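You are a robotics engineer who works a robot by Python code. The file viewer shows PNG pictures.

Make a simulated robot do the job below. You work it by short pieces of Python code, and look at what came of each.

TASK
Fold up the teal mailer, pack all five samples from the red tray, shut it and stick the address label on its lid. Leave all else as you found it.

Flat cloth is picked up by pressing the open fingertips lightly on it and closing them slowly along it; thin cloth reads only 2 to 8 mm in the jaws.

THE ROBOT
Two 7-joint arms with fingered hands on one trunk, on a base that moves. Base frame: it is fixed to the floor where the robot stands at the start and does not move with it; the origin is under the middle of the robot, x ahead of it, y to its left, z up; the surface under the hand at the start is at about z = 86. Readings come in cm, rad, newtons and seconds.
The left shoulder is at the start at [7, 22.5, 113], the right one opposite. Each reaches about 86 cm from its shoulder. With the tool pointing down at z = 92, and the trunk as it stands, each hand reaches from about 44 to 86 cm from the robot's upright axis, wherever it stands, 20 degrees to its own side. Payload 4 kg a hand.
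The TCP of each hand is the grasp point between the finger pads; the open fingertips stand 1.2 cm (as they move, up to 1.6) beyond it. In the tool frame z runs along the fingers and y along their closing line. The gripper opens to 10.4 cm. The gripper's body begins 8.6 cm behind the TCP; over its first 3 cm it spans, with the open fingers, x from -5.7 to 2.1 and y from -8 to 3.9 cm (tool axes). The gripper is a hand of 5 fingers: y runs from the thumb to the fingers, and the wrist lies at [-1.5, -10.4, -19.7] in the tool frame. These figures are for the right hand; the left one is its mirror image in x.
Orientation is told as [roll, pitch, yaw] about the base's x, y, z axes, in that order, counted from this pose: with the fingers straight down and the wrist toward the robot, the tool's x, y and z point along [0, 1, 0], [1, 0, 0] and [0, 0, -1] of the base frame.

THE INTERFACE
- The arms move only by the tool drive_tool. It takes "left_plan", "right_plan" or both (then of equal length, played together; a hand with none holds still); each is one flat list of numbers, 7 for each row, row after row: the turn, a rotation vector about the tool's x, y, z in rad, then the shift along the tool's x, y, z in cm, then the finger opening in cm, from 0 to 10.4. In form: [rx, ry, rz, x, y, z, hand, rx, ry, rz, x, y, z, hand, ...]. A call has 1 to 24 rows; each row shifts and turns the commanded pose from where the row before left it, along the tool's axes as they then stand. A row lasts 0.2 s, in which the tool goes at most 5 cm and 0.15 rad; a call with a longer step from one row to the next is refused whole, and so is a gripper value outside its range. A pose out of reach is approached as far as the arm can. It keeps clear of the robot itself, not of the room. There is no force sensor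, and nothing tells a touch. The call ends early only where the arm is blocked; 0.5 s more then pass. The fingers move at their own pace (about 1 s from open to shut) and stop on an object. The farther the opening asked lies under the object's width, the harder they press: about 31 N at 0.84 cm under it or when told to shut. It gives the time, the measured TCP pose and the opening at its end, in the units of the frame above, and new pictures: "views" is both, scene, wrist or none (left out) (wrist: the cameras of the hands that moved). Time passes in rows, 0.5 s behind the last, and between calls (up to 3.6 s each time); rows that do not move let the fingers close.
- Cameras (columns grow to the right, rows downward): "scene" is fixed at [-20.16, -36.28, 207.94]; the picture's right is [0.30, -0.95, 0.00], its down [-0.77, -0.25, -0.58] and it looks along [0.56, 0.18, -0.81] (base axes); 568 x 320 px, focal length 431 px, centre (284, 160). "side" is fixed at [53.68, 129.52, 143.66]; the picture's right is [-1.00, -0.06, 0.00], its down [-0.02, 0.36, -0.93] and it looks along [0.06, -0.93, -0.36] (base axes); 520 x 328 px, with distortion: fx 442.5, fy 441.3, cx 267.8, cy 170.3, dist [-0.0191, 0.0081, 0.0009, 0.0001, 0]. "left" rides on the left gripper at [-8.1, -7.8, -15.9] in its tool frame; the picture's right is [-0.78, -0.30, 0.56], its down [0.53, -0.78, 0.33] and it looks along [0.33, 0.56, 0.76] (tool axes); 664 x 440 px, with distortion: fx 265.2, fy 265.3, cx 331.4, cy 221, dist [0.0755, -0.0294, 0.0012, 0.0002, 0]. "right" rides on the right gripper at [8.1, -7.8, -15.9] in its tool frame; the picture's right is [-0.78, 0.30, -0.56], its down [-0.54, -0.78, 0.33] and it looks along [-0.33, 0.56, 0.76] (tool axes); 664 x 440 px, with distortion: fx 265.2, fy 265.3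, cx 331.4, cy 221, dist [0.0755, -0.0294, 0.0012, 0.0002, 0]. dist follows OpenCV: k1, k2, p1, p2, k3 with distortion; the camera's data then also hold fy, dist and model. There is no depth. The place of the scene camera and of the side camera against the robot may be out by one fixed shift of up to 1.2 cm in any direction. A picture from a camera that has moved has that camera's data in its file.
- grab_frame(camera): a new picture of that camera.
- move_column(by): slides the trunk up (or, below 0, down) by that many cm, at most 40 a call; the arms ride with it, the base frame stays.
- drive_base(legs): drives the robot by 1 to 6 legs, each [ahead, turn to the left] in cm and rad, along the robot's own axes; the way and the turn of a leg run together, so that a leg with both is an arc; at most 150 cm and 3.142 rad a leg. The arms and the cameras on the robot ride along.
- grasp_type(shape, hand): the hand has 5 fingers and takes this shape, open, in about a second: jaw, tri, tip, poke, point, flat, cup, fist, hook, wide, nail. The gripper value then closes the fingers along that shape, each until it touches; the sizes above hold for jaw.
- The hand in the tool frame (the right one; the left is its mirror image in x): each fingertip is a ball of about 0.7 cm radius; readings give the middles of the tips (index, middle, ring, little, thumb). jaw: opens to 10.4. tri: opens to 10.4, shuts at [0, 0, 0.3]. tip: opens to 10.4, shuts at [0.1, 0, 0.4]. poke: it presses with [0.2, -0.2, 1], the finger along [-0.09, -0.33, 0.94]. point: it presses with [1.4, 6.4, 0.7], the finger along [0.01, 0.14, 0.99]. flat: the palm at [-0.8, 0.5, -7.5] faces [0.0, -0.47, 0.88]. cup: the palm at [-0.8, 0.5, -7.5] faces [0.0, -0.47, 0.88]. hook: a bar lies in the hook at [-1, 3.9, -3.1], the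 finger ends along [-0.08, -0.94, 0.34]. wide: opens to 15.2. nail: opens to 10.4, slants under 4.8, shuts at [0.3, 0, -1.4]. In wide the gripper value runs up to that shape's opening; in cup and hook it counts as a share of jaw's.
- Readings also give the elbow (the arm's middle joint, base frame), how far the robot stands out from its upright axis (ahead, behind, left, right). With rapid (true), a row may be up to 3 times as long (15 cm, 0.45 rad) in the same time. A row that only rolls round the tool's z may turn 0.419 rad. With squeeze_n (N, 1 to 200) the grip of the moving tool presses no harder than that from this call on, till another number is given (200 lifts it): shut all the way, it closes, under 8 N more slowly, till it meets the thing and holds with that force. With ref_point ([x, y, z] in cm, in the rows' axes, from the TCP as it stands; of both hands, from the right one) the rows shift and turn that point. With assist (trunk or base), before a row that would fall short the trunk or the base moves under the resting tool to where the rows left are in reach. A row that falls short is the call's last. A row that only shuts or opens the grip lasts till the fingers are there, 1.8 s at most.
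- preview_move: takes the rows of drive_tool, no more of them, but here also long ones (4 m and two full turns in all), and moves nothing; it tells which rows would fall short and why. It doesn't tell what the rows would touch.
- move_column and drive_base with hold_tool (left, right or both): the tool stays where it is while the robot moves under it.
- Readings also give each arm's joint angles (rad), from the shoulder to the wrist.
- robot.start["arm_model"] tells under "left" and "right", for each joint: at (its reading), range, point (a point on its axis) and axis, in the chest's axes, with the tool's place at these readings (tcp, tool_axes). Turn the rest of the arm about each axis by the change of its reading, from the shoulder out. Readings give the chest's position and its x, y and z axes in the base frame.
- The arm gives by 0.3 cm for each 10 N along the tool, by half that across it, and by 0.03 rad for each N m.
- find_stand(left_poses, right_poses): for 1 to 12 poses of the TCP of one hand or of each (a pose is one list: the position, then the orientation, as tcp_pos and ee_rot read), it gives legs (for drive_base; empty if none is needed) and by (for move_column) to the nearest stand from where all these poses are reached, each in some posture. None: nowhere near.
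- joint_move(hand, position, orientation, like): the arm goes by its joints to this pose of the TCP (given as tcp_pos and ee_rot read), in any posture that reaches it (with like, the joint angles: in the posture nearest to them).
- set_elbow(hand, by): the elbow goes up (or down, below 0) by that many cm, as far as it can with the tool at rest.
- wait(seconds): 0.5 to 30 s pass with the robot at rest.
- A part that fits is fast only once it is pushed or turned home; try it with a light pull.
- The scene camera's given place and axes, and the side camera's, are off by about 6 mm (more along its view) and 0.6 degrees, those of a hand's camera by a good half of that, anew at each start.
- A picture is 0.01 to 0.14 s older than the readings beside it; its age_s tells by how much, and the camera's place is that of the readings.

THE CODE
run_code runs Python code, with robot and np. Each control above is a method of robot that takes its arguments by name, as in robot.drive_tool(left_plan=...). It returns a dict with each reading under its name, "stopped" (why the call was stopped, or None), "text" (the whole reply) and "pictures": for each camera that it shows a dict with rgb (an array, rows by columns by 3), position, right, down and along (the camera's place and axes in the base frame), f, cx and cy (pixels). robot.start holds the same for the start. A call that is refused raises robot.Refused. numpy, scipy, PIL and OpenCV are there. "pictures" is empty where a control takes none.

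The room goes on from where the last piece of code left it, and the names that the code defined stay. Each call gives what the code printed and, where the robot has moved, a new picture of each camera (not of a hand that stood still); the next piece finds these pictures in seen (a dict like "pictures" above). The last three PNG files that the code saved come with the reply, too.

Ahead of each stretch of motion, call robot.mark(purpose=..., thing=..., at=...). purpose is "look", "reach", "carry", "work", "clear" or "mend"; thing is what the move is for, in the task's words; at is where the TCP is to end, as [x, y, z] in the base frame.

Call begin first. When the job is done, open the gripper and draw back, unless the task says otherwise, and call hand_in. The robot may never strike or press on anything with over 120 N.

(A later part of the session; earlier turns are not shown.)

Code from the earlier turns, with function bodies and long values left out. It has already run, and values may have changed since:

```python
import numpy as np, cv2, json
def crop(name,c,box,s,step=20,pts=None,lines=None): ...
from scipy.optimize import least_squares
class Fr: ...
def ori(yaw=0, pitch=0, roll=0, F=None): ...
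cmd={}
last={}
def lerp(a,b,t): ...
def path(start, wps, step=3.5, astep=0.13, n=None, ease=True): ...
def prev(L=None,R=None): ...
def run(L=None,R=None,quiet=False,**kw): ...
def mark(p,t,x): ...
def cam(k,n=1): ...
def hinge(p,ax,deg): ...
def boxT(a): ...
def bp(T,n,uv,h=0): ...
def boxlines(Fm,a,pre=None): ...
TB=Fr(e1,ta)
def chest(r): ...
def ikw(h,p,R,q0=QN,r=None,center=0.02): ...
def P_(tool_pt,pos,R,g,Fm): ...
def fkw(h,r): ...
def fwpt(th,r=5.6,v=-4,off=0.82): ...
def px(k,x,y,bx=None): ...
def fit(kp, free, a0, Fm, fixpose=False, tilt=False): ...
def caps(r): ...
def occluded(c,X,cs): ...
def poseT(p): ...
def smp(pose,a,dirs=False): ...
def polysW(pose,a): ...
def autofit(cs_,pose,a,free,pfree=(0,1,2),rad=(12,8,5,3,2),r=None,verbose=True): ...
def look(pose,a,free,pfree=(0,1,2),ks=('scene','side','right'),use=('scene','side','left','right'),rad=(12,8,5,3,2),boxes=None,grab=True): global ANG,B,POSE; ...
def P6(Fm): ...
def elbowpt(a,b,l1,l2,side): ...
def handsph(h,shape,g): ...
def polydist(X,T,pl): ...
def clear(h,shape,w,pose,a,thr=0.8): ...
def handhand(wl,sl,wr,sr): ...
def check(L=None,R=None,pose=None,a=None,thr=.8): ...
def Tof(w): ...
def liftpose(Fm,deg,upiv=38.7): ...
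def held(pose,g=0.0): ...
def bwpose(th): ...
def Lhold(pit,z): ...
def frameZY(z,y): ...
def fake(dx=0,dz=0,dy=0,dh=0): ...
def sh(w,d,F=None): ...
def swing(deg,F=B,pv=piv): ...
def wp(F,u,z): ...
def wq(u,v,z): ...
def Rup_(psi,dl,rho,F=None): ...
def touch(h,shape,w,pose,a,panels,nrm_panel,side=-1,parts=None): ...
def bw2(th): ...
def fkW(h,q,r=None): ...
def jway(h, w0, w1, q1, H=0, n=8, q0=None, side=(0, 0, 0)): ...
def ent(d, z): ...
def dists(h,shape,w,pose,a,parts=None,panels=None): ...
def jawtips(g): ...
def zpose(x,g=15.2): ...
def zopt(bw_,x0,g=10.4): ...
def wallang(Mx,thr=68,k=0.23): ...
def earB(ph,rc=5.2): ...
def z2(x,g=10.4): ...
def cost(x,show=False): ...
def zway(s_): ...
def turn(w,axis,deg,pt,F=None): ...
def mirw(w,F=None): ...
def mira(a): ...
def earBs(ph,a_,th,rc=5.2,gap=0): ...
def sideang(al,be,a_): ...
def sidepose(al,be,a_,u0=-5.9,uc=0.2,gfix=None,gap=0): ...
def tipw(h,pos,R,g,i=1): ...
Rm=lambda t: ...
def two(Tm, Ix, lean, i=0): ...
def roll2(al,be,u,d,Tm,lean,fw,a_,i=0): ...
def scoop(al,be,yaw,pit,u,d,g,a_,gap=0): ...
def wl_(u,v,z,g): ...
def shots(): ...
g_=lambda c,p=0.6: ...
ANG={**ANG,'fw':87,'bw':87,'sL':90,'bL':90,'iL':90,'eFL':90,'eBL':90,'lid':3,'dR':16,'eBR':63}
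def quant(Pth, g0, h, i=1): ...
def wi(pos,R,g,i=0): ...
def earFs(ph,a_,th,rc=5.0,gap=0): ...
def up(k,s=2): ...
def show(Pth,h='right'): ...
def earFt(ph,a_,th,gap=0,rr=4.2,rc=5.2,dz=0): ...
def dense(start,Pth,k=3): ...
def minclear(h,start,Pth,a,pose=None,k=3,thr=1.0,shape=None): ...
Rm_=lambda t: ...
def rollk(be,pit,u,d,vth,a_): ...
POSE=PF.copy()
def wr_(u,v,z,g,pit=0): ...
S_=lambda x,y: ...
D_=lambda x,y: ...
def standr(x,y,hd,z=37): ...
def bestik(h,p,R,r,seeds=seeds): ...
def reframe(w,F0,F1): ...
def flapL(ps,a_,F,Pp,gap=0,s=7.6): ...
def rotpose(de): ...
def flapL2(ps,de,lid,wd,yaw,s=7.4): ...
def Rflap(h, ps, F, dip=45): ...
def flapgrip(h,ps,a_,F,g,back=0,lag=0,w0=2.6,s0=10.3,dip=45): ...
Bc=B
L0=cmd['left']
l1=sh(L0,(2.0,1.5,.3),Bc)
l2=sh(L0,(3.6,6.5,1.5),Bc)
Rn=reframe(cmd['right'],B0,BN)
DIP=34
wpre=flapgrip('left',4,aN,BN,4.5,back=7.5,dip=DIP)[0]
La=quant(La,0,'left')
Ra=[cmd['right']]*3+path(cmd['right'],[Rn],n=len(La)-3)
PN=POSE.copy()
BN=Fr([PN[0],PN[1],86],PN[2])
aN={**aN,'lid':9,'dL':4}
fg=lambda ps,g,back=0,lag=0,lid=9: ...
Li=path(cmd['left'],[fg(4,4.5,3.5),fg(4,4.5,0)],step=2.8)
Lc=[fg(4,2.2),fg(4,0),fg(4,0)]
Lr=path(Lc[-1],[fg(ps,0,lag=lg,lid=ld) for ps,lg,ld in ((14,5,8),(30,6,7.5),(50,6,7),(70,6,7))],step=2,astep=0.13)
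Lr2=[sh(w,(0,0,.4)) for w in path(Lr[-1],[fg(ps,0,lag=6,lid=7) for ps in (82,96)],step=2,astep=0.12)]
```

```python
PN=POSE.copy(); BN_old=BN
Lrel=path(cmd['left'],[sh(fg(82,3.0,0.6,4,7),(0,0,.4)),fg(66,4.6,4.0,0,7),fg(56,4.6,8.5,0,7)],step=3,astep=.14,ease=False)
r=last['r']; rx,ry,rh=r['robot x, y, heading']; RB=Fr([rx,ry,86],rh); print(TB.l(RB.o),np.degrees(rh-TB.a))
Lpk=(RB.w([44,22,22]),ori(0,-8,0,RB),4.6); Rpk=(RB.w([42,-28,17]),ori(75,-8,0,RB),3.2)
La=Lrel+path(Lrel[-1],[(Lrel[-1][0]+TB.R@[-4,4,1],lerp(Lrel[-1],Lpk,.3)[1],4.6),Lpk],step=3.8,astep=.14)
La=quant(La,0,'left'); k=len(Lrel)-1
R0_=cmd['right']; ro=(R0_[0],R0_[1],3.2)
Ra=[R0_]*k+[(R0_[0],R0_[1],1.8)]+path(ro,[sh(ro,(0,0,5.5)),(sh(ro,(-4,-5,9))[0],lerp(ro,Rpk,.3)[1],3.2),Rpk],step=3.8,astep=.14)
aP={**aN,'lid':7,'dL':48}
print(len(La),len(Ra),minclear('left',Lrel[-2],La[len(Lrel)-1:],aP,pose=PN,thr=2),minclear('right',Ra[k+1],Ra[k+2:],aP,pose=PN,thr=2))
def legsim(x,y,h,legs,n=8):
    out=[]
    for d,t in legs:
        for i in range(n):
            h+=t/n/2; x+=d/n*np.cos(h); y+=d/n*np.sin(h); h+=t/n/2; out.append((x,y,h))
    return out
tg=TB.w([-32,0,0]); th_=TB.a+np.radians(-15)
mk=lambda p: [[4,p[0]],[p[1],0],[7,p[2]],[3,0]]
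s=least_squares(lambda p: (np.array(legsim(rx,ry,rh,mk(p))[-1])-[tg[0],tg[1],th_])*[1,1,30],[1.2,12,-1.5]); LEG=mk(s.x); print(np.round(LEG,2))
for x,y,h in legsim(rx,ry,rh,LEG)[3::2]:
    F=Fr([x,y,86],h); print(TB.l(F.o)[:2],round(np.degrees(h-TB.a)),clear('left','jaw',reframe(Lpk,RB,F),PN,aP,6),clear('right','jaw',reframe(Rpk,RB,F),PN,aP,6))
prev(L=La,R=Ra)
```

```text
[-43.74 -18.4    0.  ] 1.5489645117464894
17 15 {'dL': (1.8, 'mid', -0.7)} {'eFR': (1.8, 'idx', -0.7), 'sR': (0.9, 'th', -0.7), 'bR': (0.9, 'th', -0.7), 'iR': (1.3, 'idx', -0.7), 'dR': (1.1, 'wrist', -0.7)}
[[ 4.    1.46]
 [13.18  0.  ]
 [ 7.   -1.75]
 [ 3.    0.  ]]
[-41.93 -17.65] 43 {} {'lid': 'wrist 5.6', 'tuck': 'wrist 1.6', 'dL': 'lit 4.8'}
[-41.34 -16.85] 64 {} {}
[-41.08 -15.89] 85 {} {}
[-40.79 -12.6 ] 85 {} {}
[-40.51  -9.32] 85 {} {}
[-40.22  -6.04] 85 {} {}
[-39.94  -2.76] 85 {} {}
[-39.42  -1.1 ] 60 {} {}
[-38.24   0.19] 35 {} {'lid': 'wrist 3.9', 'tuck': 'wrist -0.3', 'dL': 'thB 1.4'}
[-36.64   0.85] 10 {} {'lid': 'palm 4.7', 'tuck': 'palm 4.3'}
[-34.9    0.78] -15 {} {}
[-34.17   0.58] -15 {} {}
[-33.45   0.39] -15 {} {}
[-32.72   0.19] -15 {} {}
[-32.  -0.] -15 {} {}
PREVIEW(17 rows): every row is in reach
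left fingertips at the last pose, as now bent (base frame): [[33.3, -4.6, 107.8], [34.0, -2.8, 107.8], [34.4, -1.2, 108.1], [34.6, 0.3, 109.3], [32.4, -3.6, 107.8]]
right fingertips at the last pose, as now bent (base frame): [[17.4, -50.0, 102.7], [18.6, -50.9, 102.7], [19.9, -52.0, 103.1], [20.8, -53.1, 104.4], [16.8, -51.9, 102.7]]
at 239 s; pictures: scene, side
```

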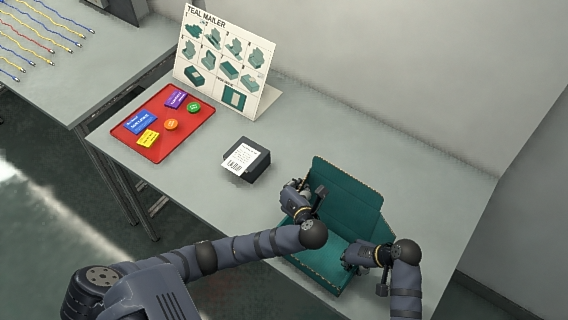

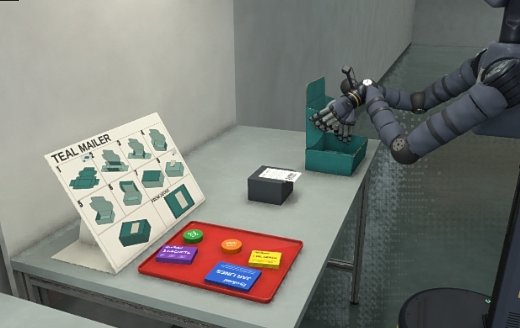

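```python
Rpk=(RB.w([41,-28,35]),ori(65,-25,0,RB),3.2)
Ra=[R0_]*k+[(R0_[0],R0_[1],1.8)]+path(ro,[sh(ro,(-.5,0,5.0)),(sh(ro,(-5,-5,12))[0],lerp(ro,Rpk,.3)[1],3.2),Rpk],step=4.2,astep=.14)
print(len(La),len(Ra),minclear('right',Ra[k+1],Ra[k+2:],aP,pose=PN,thr=2))
mk=lambda p: [[4,p[0]],[p[1],0],[6,p[2]]]
s=least_squares(lambda p: (np.array(legsim(rx,ry,rh,mk(p))[-1])-[tg[0],tg[1],th_])*[1,1,30],[1.2,12,-1.5]); LEG=mk(s.x); print(np.round(LEG,2))
for x,y,h in legsim(rx,ry,rh,LEG)[1::2]:
    F=Fr([x,y,86],h); print(TB.l(F.o)[:2],round(np.degrees(h-TB.a)),clear('left','jaw',reframe(Lpk,RB,F),PN,aP,6),clear('right','jaw',reframe(Rpk,RB,F),PN,aP,6))
if prev(L=La,R=Ra):
    mark('clear','mailer',Lpk[0])
    run(L=La,R=Ra)
    look(PN,aP,['lid','dL'],pfree=(0,1,2),ks=('scene','left','right'),boxes={'scene':((230,110,420,320),4.5)})
```

```text
17 17 {'eFR': (1.7, 'idx', -0.7), 'sR': (1.2, 'th', -0.7), 'bR': (1.2, 'idx', -0.7), 'iR': (1.2, 'idx', -0.7), 'dR': (1.5, 'palm', -0.7)}
[[ 4.    1.25]
 [14.06  0.  ]
 [ 6.   -1.54]]
[-42.76 -18.22] 20 {} {}
[-41.89 -17.74] 37 {} {}
[-41.2  -17.02] 55 {} {}
[-40.77 -16.12] 73 {} {}
[-39.76 -12.75] 73 {} {}
[-38.75  -9.38] 73 {} {}
[-37.75  -6.02] 73 {} {}
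[-36.74  -2.65] 73 {} {}
[-36.05  -1.33] 51 {} {}
[-34.91  -0.36] 29 {} {}
[-33.49   0.1 ] 7 {} {}
[-32.   0.] -15 {} {}
PREVIEW(17 rows): every row is in reach
left fingertips at the last pose, as now bent (base frame): [[33.3, -4.6, 107.8], [34.0, -2.8, 107.8], [34.4, -1.2, 108.1], [34.6, 0.3, 109.3], [32.4, -3.6, 107.8]]
right fingertips at the last pose, as now bent (base frame): [[16.7, -49.7, 121.1], [17.7, -50.9, 121.0], [18.7, -52.2, 121.3], [19.2, -53.7, 122.4], [15.8, -51.4, 120.4]]
t 243.5
left tcp(B) [-13.14  23.35  21.98] err [ 0.13 -0.08 -0.03] rot err [-0.   -0.    0.01] w 4.41 q [ 0.82  0.96 -0.59  2.49  0.8  -1.77  1.04]
   tips(B) [[-10.16, 22.96, 22.06], [-10.3, 24.67, 22.02], [-10.34, 26.29, 22.39], [-10.47, 27.83, 23.59], [-15.96, 23.18, 21.27]]
right tcp(B) [-12.76 -26.61  35.22] err [0.05 0.05 0.22] rot err [-0. -0.  0.] w 3.08 q [ 0.54  1.06  0.22  2.01  2.01 -1.51 -0.41]
   tips(B) [[-12.53, -24.31, 35.79], [-10.93, -24.91, 35.88], [-9.4, -25.52, 36.25], [-8.15, -26.38, 37.52], [-13.48, -28.58, 33.9]]
pose [ 35.87 -31.53  -0.32   0.     0.     0.  ] yaw -18.3 TB [ 11.01 -20.96   0.  ] {'lid': '5.1+-0.1', 'dL': '49.3+-0.9'} n [148, 250, 68, 122] med 0.32
at 244 s; pictures: scene, right, left, side, a.png, b.png, c.png
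```

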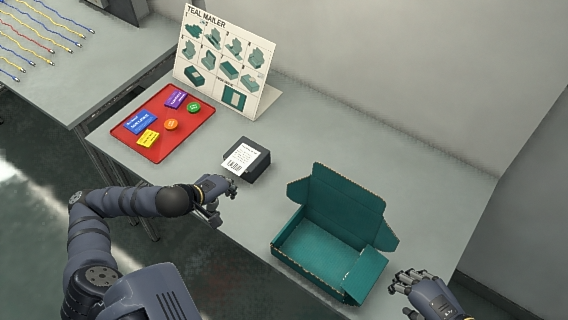

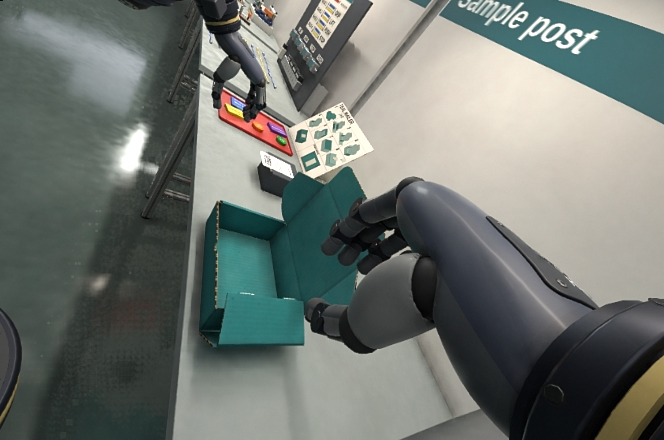

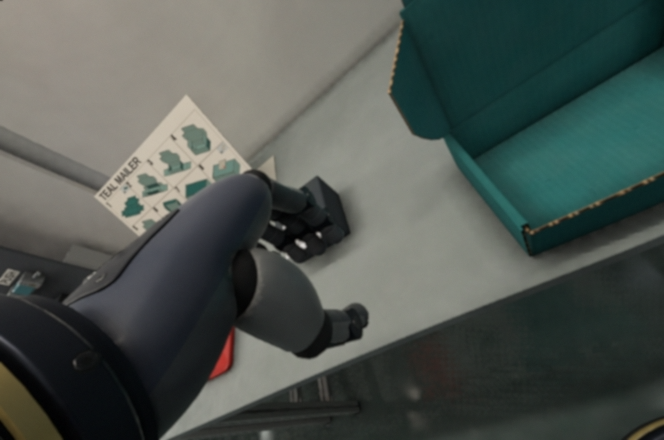

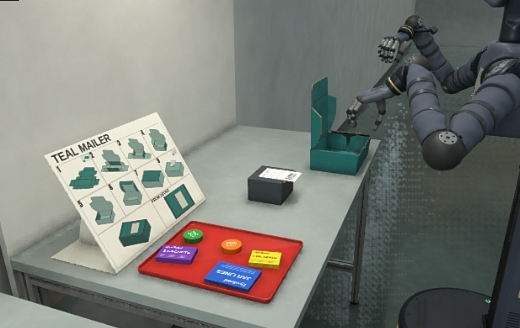

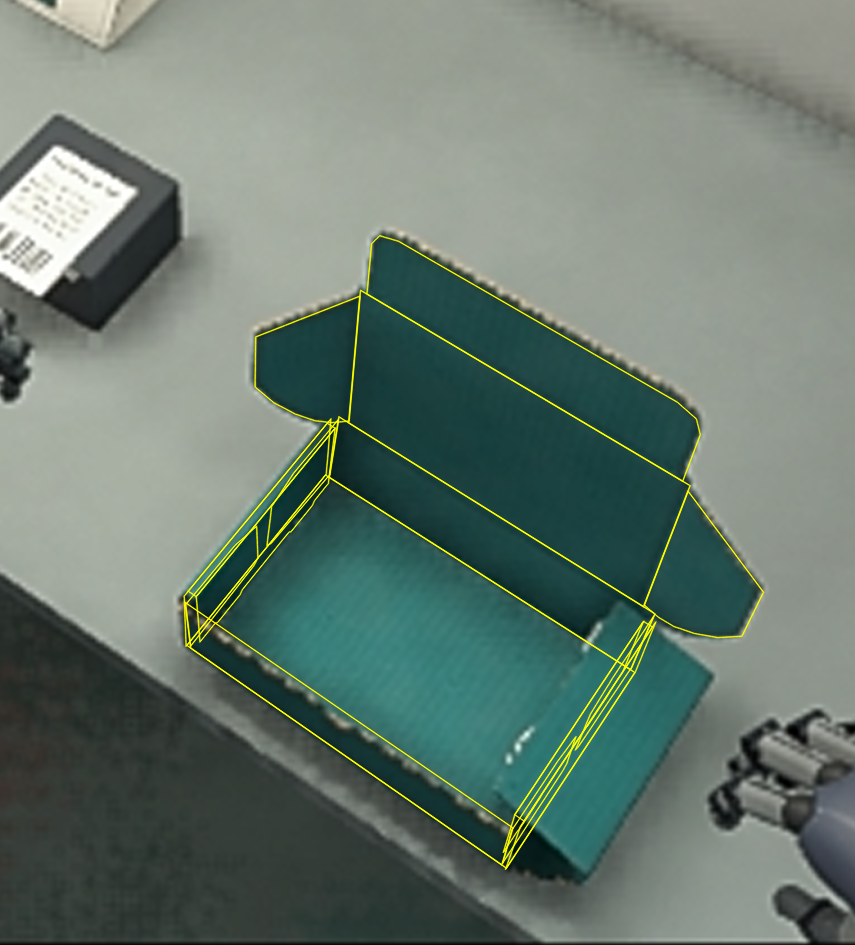

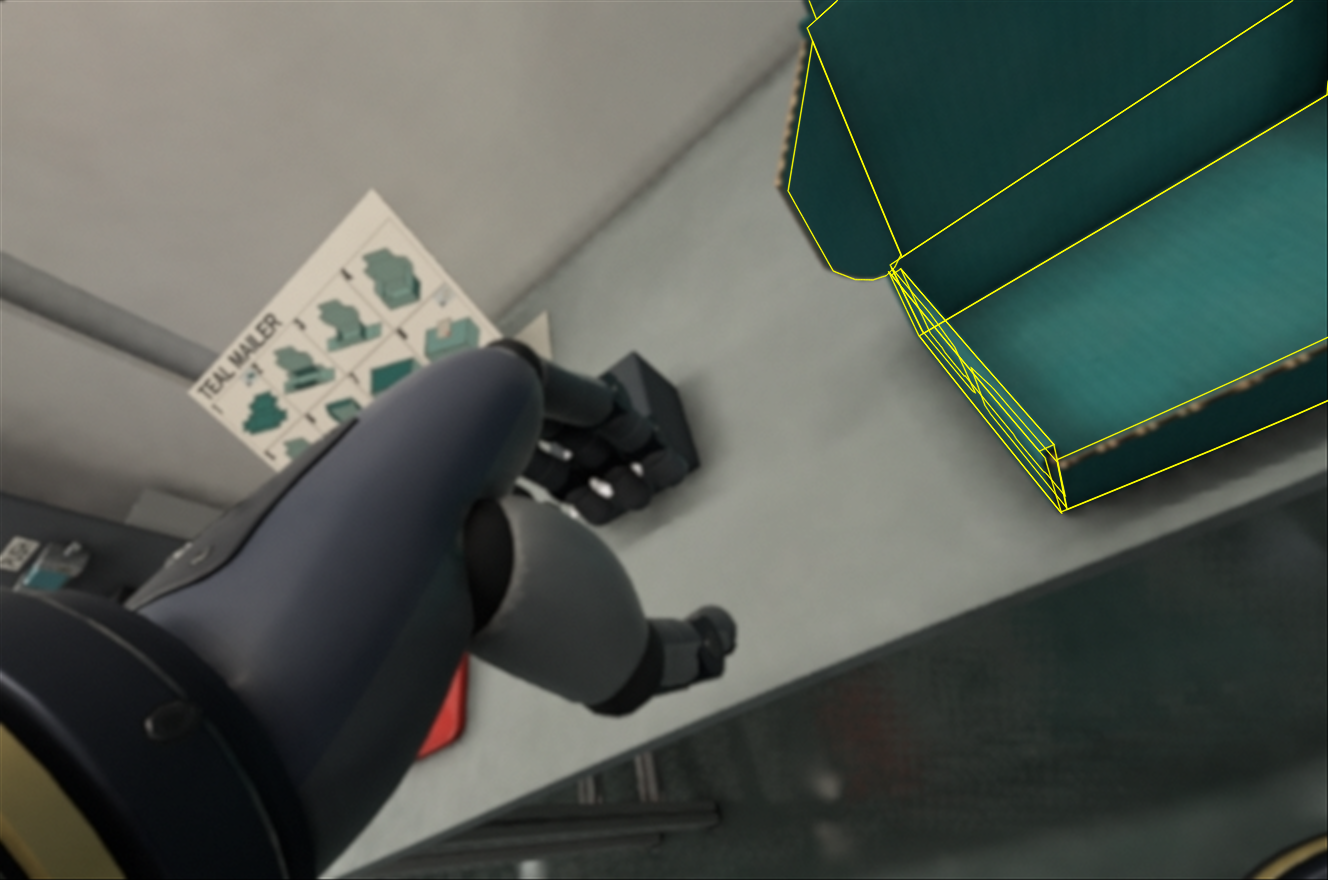

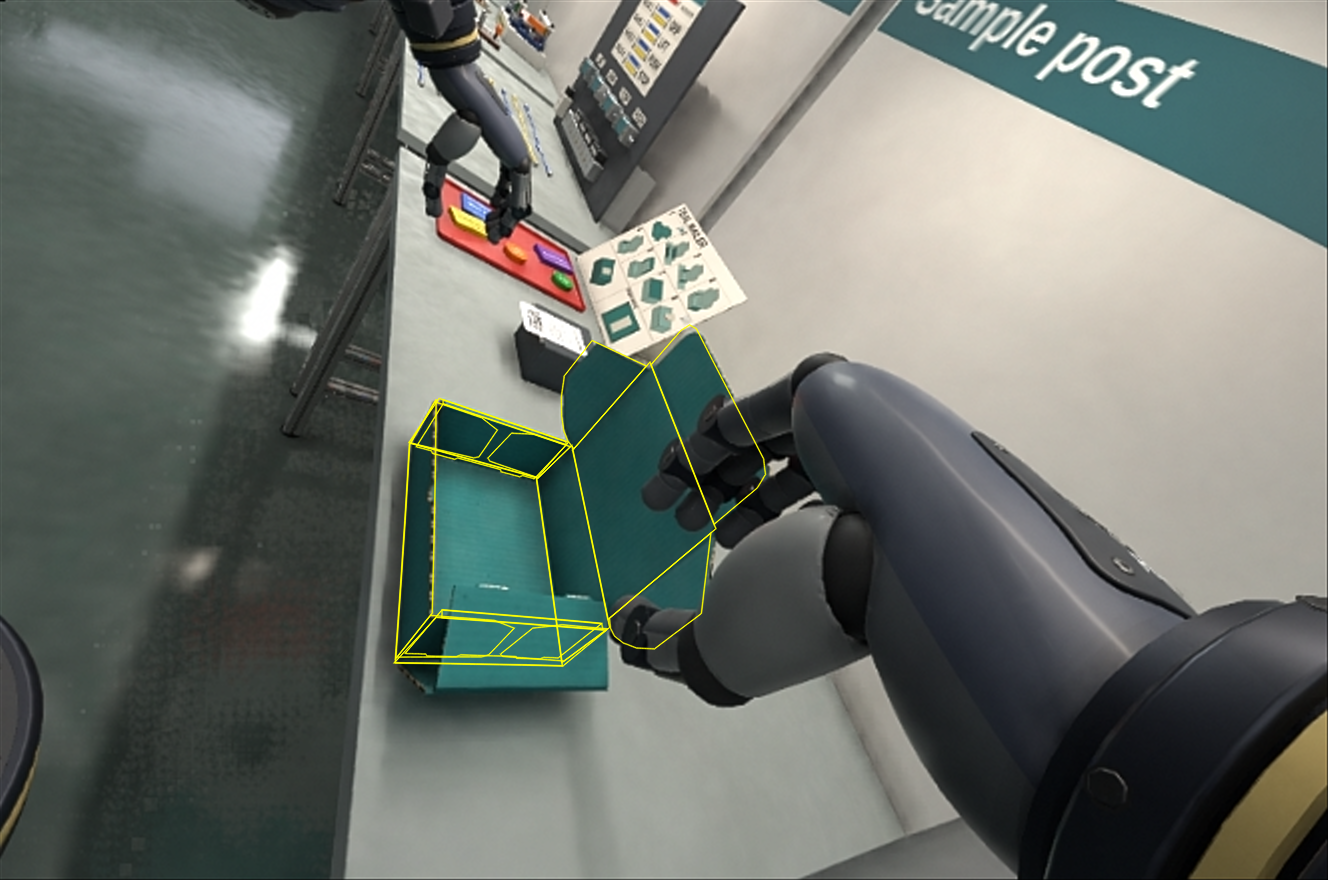

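```python
print(last['r']['text'])
aO={**aP,'lid':5.1,'dL':49,'sR':58,'bR':54,'iR':54,'eFR':90,'eBR':95}
look(POSE,aO,['sR','iR','dR'],pfree=(0,1,2),ks=('scene',),boxes={'scene':((260,200,410,320),7)},grab=False)
c=cam('right',8)
crop('b.png',g_(c),(190,190,320,360),6.5,step=0)
crop('c.png',g_(cam('side',8)),(300,110,380,185),13,step=0,lines=None)
```

```text
time_s: 243.5
left_tcp_pos: [32.82, -3.7, 107.98]
left_ee_rot: [-0.002, -0.142, -0.27]
left_gripper_width: 4.41
left_shape: jaw
left_fingertips: [[-0.61, 2.92, 0.34], [1.11, 2.9, 0.37], [2.72, 3.04, 0.02], [4.27, 3.19, -1.18], [0.04, -2.9, 0.3]]
left_joint angles: [0.819, 0.963, -0.586, 2.494, 0.796, -1.773, 1.045]
left_elbow: [19.27, 28.36, 110.46]
right_tcp_pos: [16.28, -50.84, 121.22]
right_ee_rot: [-0.006, -0.434, 0.865]
right_gripper_width: 3.08
right_shape: jaw
right_fingertips: [[0.6, 2.26, 0.42], [-1.11, 2.3, 0.35], [-2.76, 2.43, 0.01], [-4.24, 2.64, -1.29], [-0.02, -2.46, 0.32]]
right_joint angles: [0.538, 1.061, 0.225, 2.011, 2.012, -1.513, -0.412]
right_elbow: [-13.67, -66.45, 110.4]
left joints allow a turn about the tool's z of: [4.189, -1.571]
right joints allow a turn about the tool's z of: [3.84, -2.618]
trunk travel left (down, up): [-72.5, 21.5]
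robot x, y, heading: [-15.64, -12.79, -0.275]
stands out: [50.1, 27.0, 56.4, 59.0]
chest position: [-15.65, -12.54, 123.0]
chest axes: [[0.962, -0.273, -0.0002], [0.273, 0.962, 0.0], [0.0001, -0.0001, 1.0]]
pose [ 35.89 -31.52  -0.32   0.     0.     0.  ] yaw -18.2 TB [ 11.03 -20.95   0.  ] {'sR': '50.5+-0.4', 'iR': '61.9+-0.9', 'dR': '17.6+-1.7'} n [207, 261, 68, 143] med 0.36
at 244 s; pictures: a.png, b.png, c.png
```

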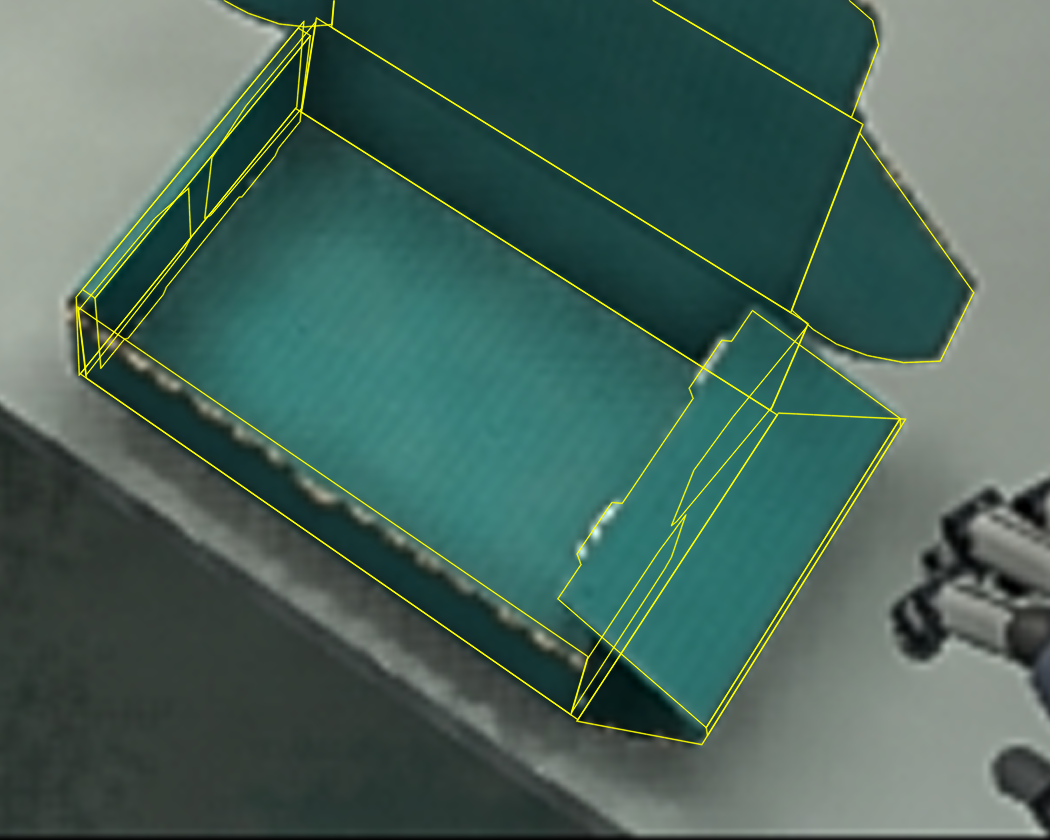

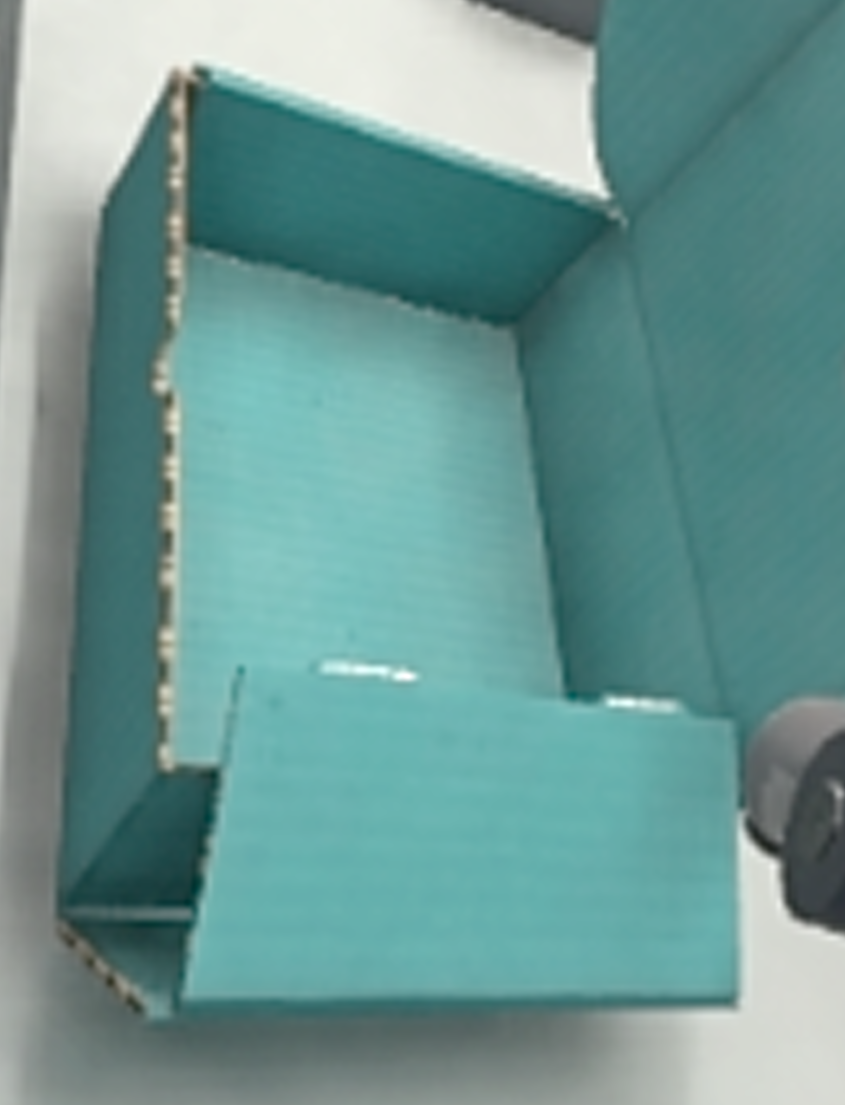

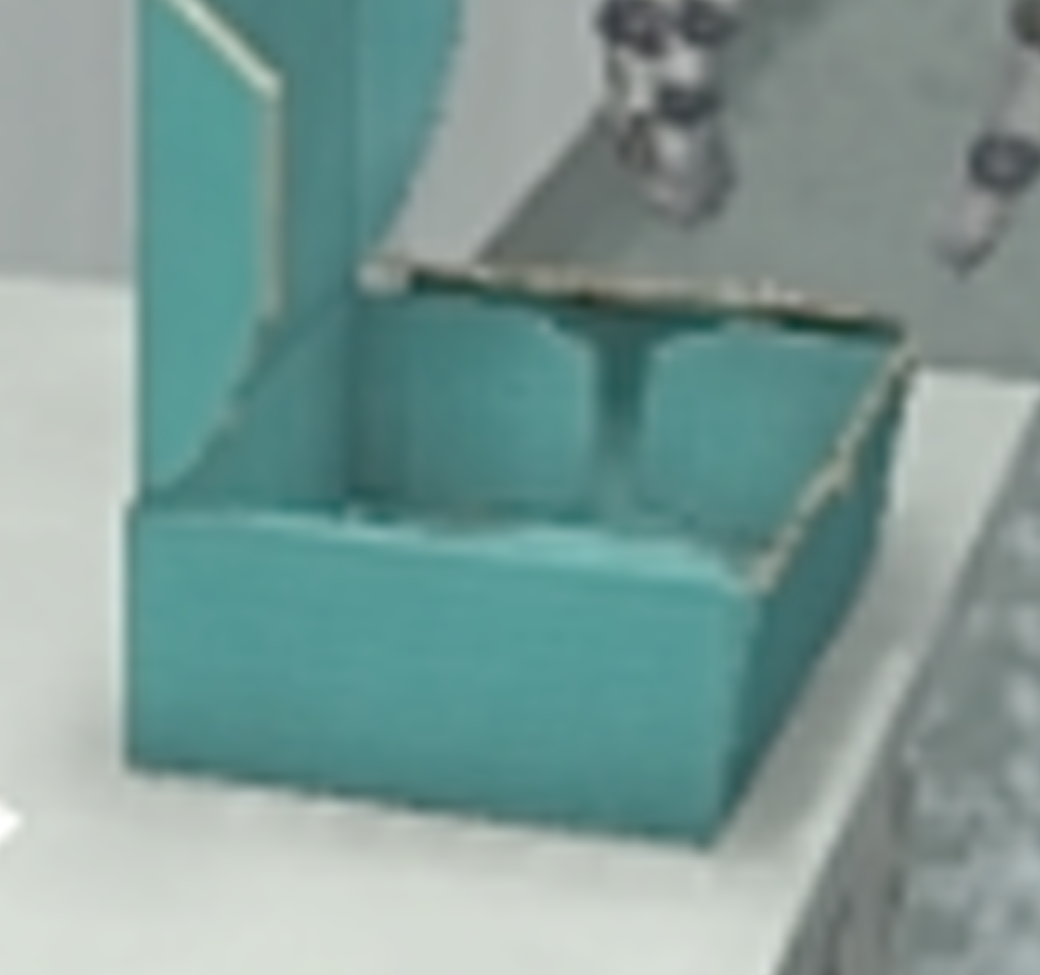

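```python
PF=POSE.copy(); B=Fr([PF[0],PF[1],86],PF[2]); aO={**ANG}
LHd=(B.w([-3.2,4.7,1.32]),ori(-90,0,0,B),6.0)
La=path(cmd['left'],[(B.w([-9,15,17]),lerp(cmd['left'],LHd,.6)[1],5.4),(B.w([-3.6,5.6,12]),ori(-87,0,0,B),6),sh(LHd,(0,0,6)),sh(LHd,(0,0,1.0))],step=4,astep=.14)
La=quant(La,cmd['left'][2],'left'); gL=La[-1][2]
La+=[(sh(LHd,(0,0,z))[0],LHd[1],gL) for z in (0.1,-0.55)]
def thumbk(al,pit,g,gap=0,r_=6.1,be=110):
    a={**aO,'sR':al,'bR':be/2,'iR':be/2}; T=boxT(a)
    w=P_(jawtips(g)[4],bp(T,'sR',(-0.9,-12.63-r_),-.75-gap),ori(90,pit,0,B),g,B); return w,a
TK=[thumbk(50,-58,5.3,gap=1.2)]+[thumbk(*k) for k in ((50,-58,5.3),(65,-48,5.3),(78,-35,5.3),(86,-25,5.3))]
for w,a in TK: print(B.l(w[0]+jawtips(w[2])@w[1].T)[[1,4]].round(1).tolist(),clear('right','jaw',w,PF,a,2),handhand(La[-1],'jaw',w,'jaw'))
w0=TK[0][0]
Ra=path(cmd['right'],[(B.w([-4,-24,14]),lerp(cmd['right'],w0,.8)[1],5.3),sh(w0,(0,-4.0,0.8)),w0],step=4,astep=.14)
Ra=quant(Ra,cmd['right'][2],'right',4)
print(minclear('left',cmd['left'],La[:-2],aO,thr=2),minclear('right',cmd['right'],Ra,aO,thr=2),len(La),len(Ra))
if prev(L=La,R=Ra):
    mark('mend','mailer: right side wall',Ra[-1][0])
    run(L=La,R=Ra,squeeze_n=200)
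    look(PF,aO,['sR','iR'],pfree=(0,1,2),ks=('scene','left','right'),boxes={'scene':((230,110,420,320),4.5)})
```

```text
[[0.2, -14.3, 9.2], [-0.9, -18.0, 3.6]] {'sR': 'th 1.1', 'bR': 'th 1.6', 'iR': 'mid 0.7'} mid/idx 12.4
[[0.2, -13.4, 10.0], [-0.9, -17.1, 4.3]] {'sR': 'th -0.1', 'bR': 'th 0.5', 'iR': 'mid 1.1'} mid/idx 11.8
[[0.2, -11.2, 10.3], [-0.9, -15.9, 5.4]] {'sR': 'th -0.1', 'bR': 'th 0.6', 'iR': 'th 1.3', 'dR': 'palm 1.8'} mid/idx 10.0
[[0.2, -9.0, 9.7], [-0.9, -14.6, 6.0]] {'eFR': 'th 1.5', 'sR': 'th -0.1', 'bR': 'th 0.6', 'iR': 'th 1.3', 'dR': 'palm 1.7'} mid/idx 7.8
[[0.2, -7.6, 8.9], [-0.9, -13.8, 6.2]] {'eBR': 'th 2.0', 'eFR': 'th 0.6', 'sR': 'th -0.1', 'bR': 'th 0.6', 'iR': 'th 1.2', 'dR': 'palm 1.8'} mid/idx 6.1
{'bL': (1.2, 'thB', 13.7), 'iL': (1.1, 'thB', 14.0), 'dL': (1.1, 'wrist', 14.0), 'eFL': (1.5, 'thB', 14.0), 'sL': (1.8, 'thB', 13.7), 'base': (1.0, 'mid', 14.0), 'table': (1.2, 'mid', 14.0)} {'iR': (1.0, 'mid', 9.0), 'sR': (1.1, 'th', 9.0), 'bR': (1.6, 'th', 9.0)} 17 10
PREVIEW(17 rows): every row is in reach
left fingertips at the last pose, as now bent (base frame): [[32.9, -28.7, 86.3], [34.6, -29.2, 86.3], [36.1, -29.8, 86.7], [37.5, -30.4, 87.9], [35.4, -23.2, 86.4]]
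right fingertips at the last pose, as now bent (base frame): [[29.8, -45.2, 94.3], [31.5, -45.8, 94.3], [33.0, -46.6, 94.6], [34.0, -47.9, 95.4], [29.6, -47.9, 90.3]]
t 248.2
left tcp(B) [-3.01  4.46  1.33] err [ 0.19 -0.24  0.56] rot err [-0. -0.  0.] w 5.72 q [ 0.88  0.36 -0.99  1.43  1.35 -1.26 -0.83]
   tips(B) [[-3.56, 0.86, 1.06], [-2.07, 0.86, 0.98], [-0.35, 0.81, 1.39], [1.34, 0.6, 2.58], [-2.97, 8.1, 1.0]]
right tcp(B) [ -0.98 -16.49   6.41] err [-0.08  0.01 -0.14] rot err [ 0.  0. -0.] w 5.03 q [ 0.52  0.39  0.02  0.95  1.97 -1.77 -1.61]
   tips(B) [[-1.57, -14.36, 9.09], [0.05, -14.46, 9.03], [1.84, -14.73, 9.18], [3.31, -15.69, 9.92], [-0.9, -18.09, 3.44]]
pose [ 36.11 -31.27  -0.31   0.     0.     0.  ] yaw -17.6 TB [ 11.16 -20.65   0.  ] {'sR': '46.7+-0.9', 'iR': '66.5+-1.5'} n [135, 164, 88, 72] med 0.57
at 248 s; pictures: scene, right, left, side, a.png, b.png, c.png
```

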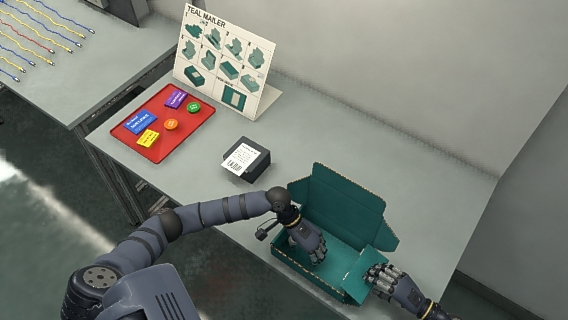

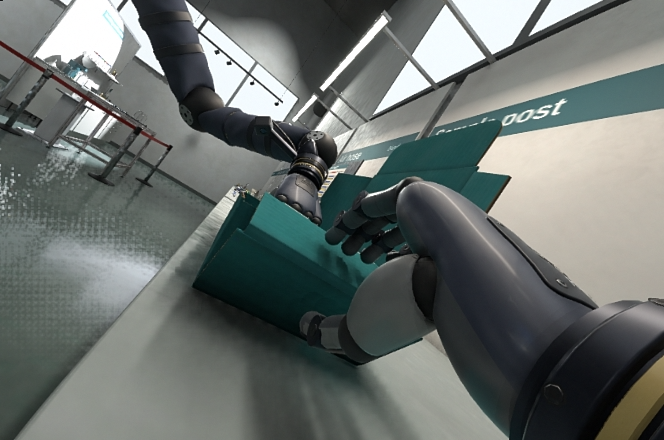

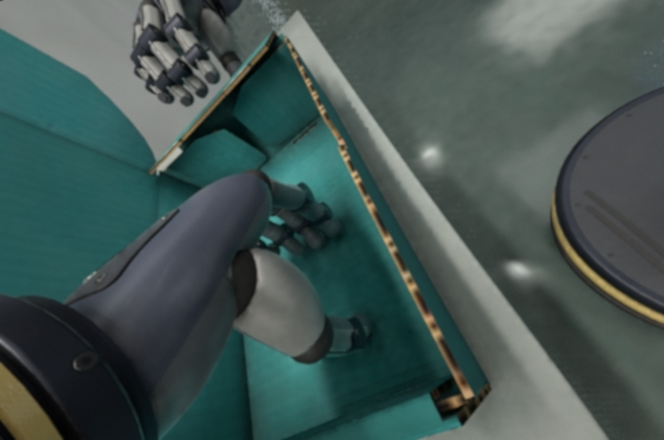

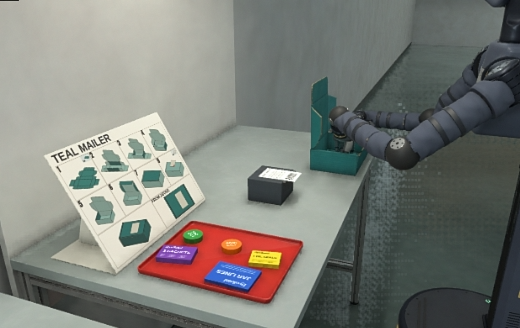

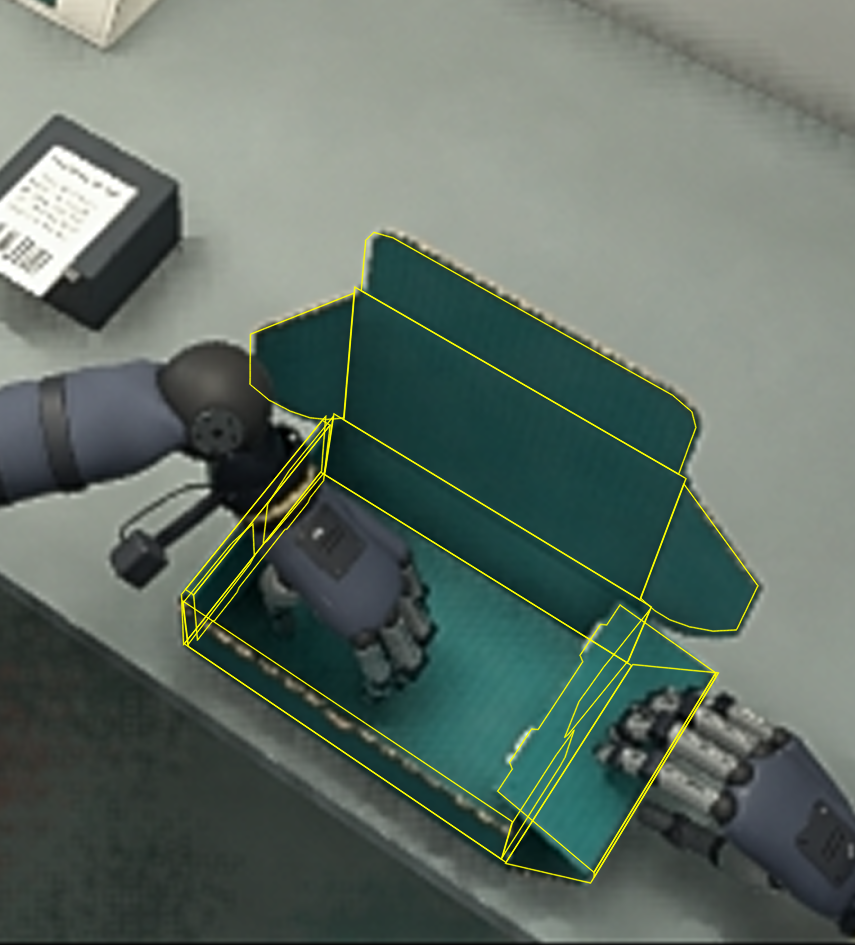

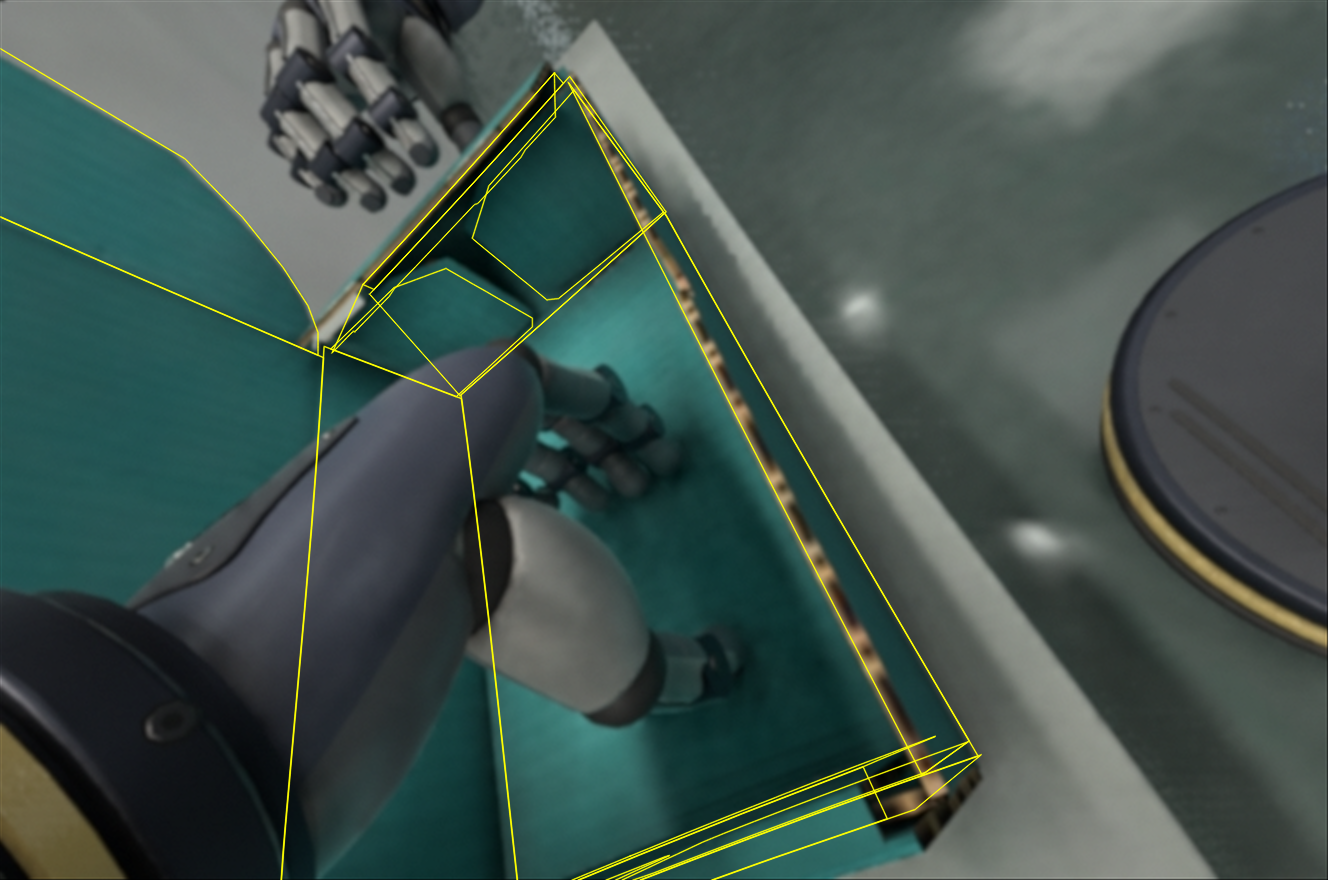

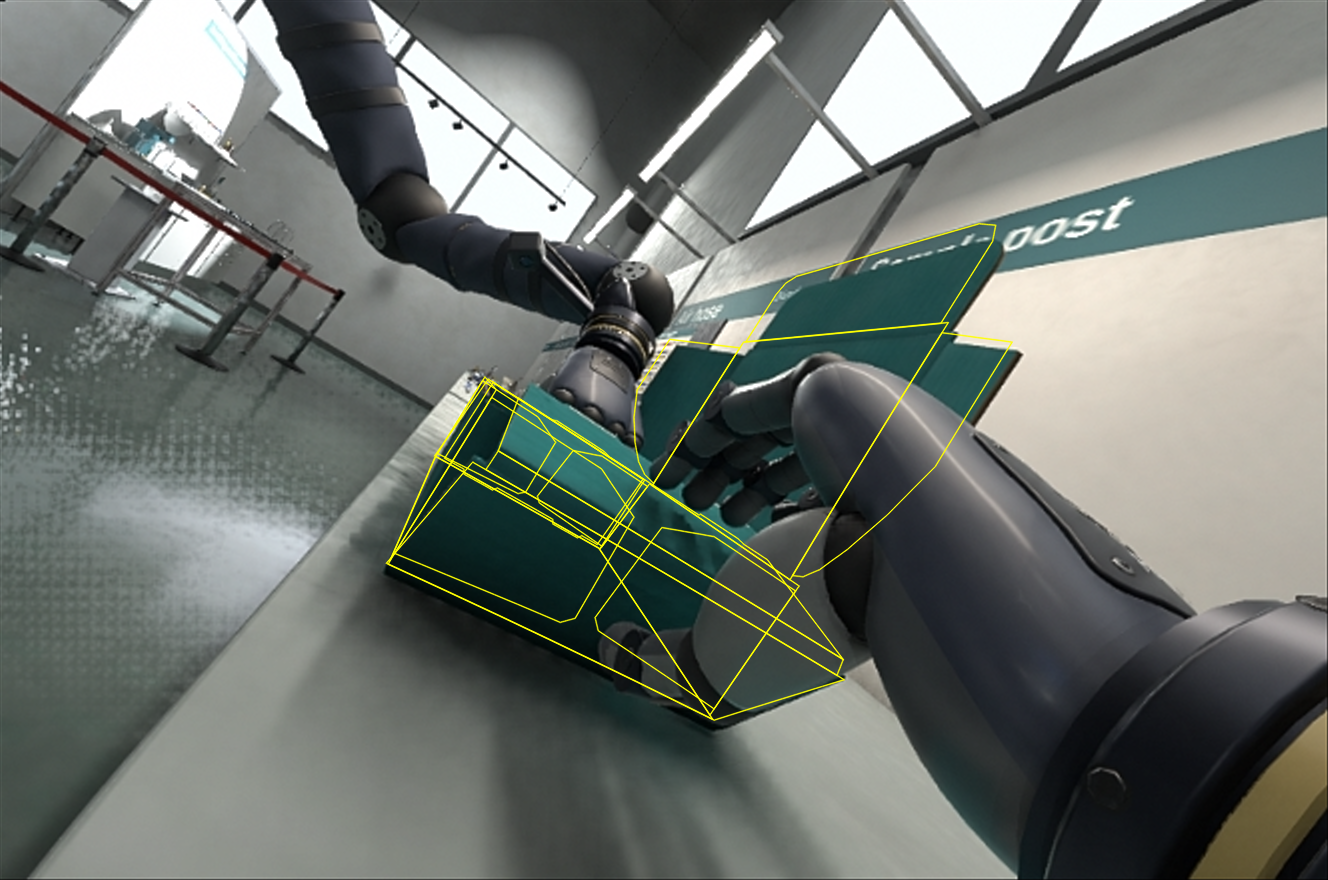

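```python
POSE=PF.copy(); B=Fr([PF[0],PF[1],86],PF[2]); am={**aO,'eFR':90,'eBR':92}
K5=[rollk(*k,am) for k in ((108,-17,.2,4.7,-13.6),)]
S5=path(cmd['right'],[k[0] for k in TK[1:]]+[K5[0][0]],step=1.6,astep=.12)
g5=cmd['right'][2]; S5=[(p+R@((jawtips(g)[4]-jawtips(g5)[4])*[0,1,0]),R,g5) for p,R,g in S5]
mark('mend','mailer: right side wall',S5[-1][0])
r=run(R=S5)
last['right']=cam('right',3); last['left']=cam('left',3)
crop('a.png',g_(last['right']),(170,170,330,330),7,step=0)
crop('b.png',g_(last['left']),(120,0,400,220),4,step=0)
crop('c.png',g_(cam('side',4)),(300,110,380,185),11,step=0)
```

```text
t 250.3
right tcp(B) [ -0.73 -10.5    6.91] err [ 0.17 -0.03  0.02] rot err [-0.  0.  0.] w 5.15 q [ 0.61  0.46 -0.32  1.46  1.48 -1.55 -1.12]
   tips(B) [[-1.33, -7.14, 7.53], [0.29, -7.25, 7.55], [2.08, -7.35, 7.84], [3.55, -7.58, 9.02], [-0.73, -13.58, 5.59]]
at 250 s; pictures: scene, right, side, a.png, b.png, c.png
```

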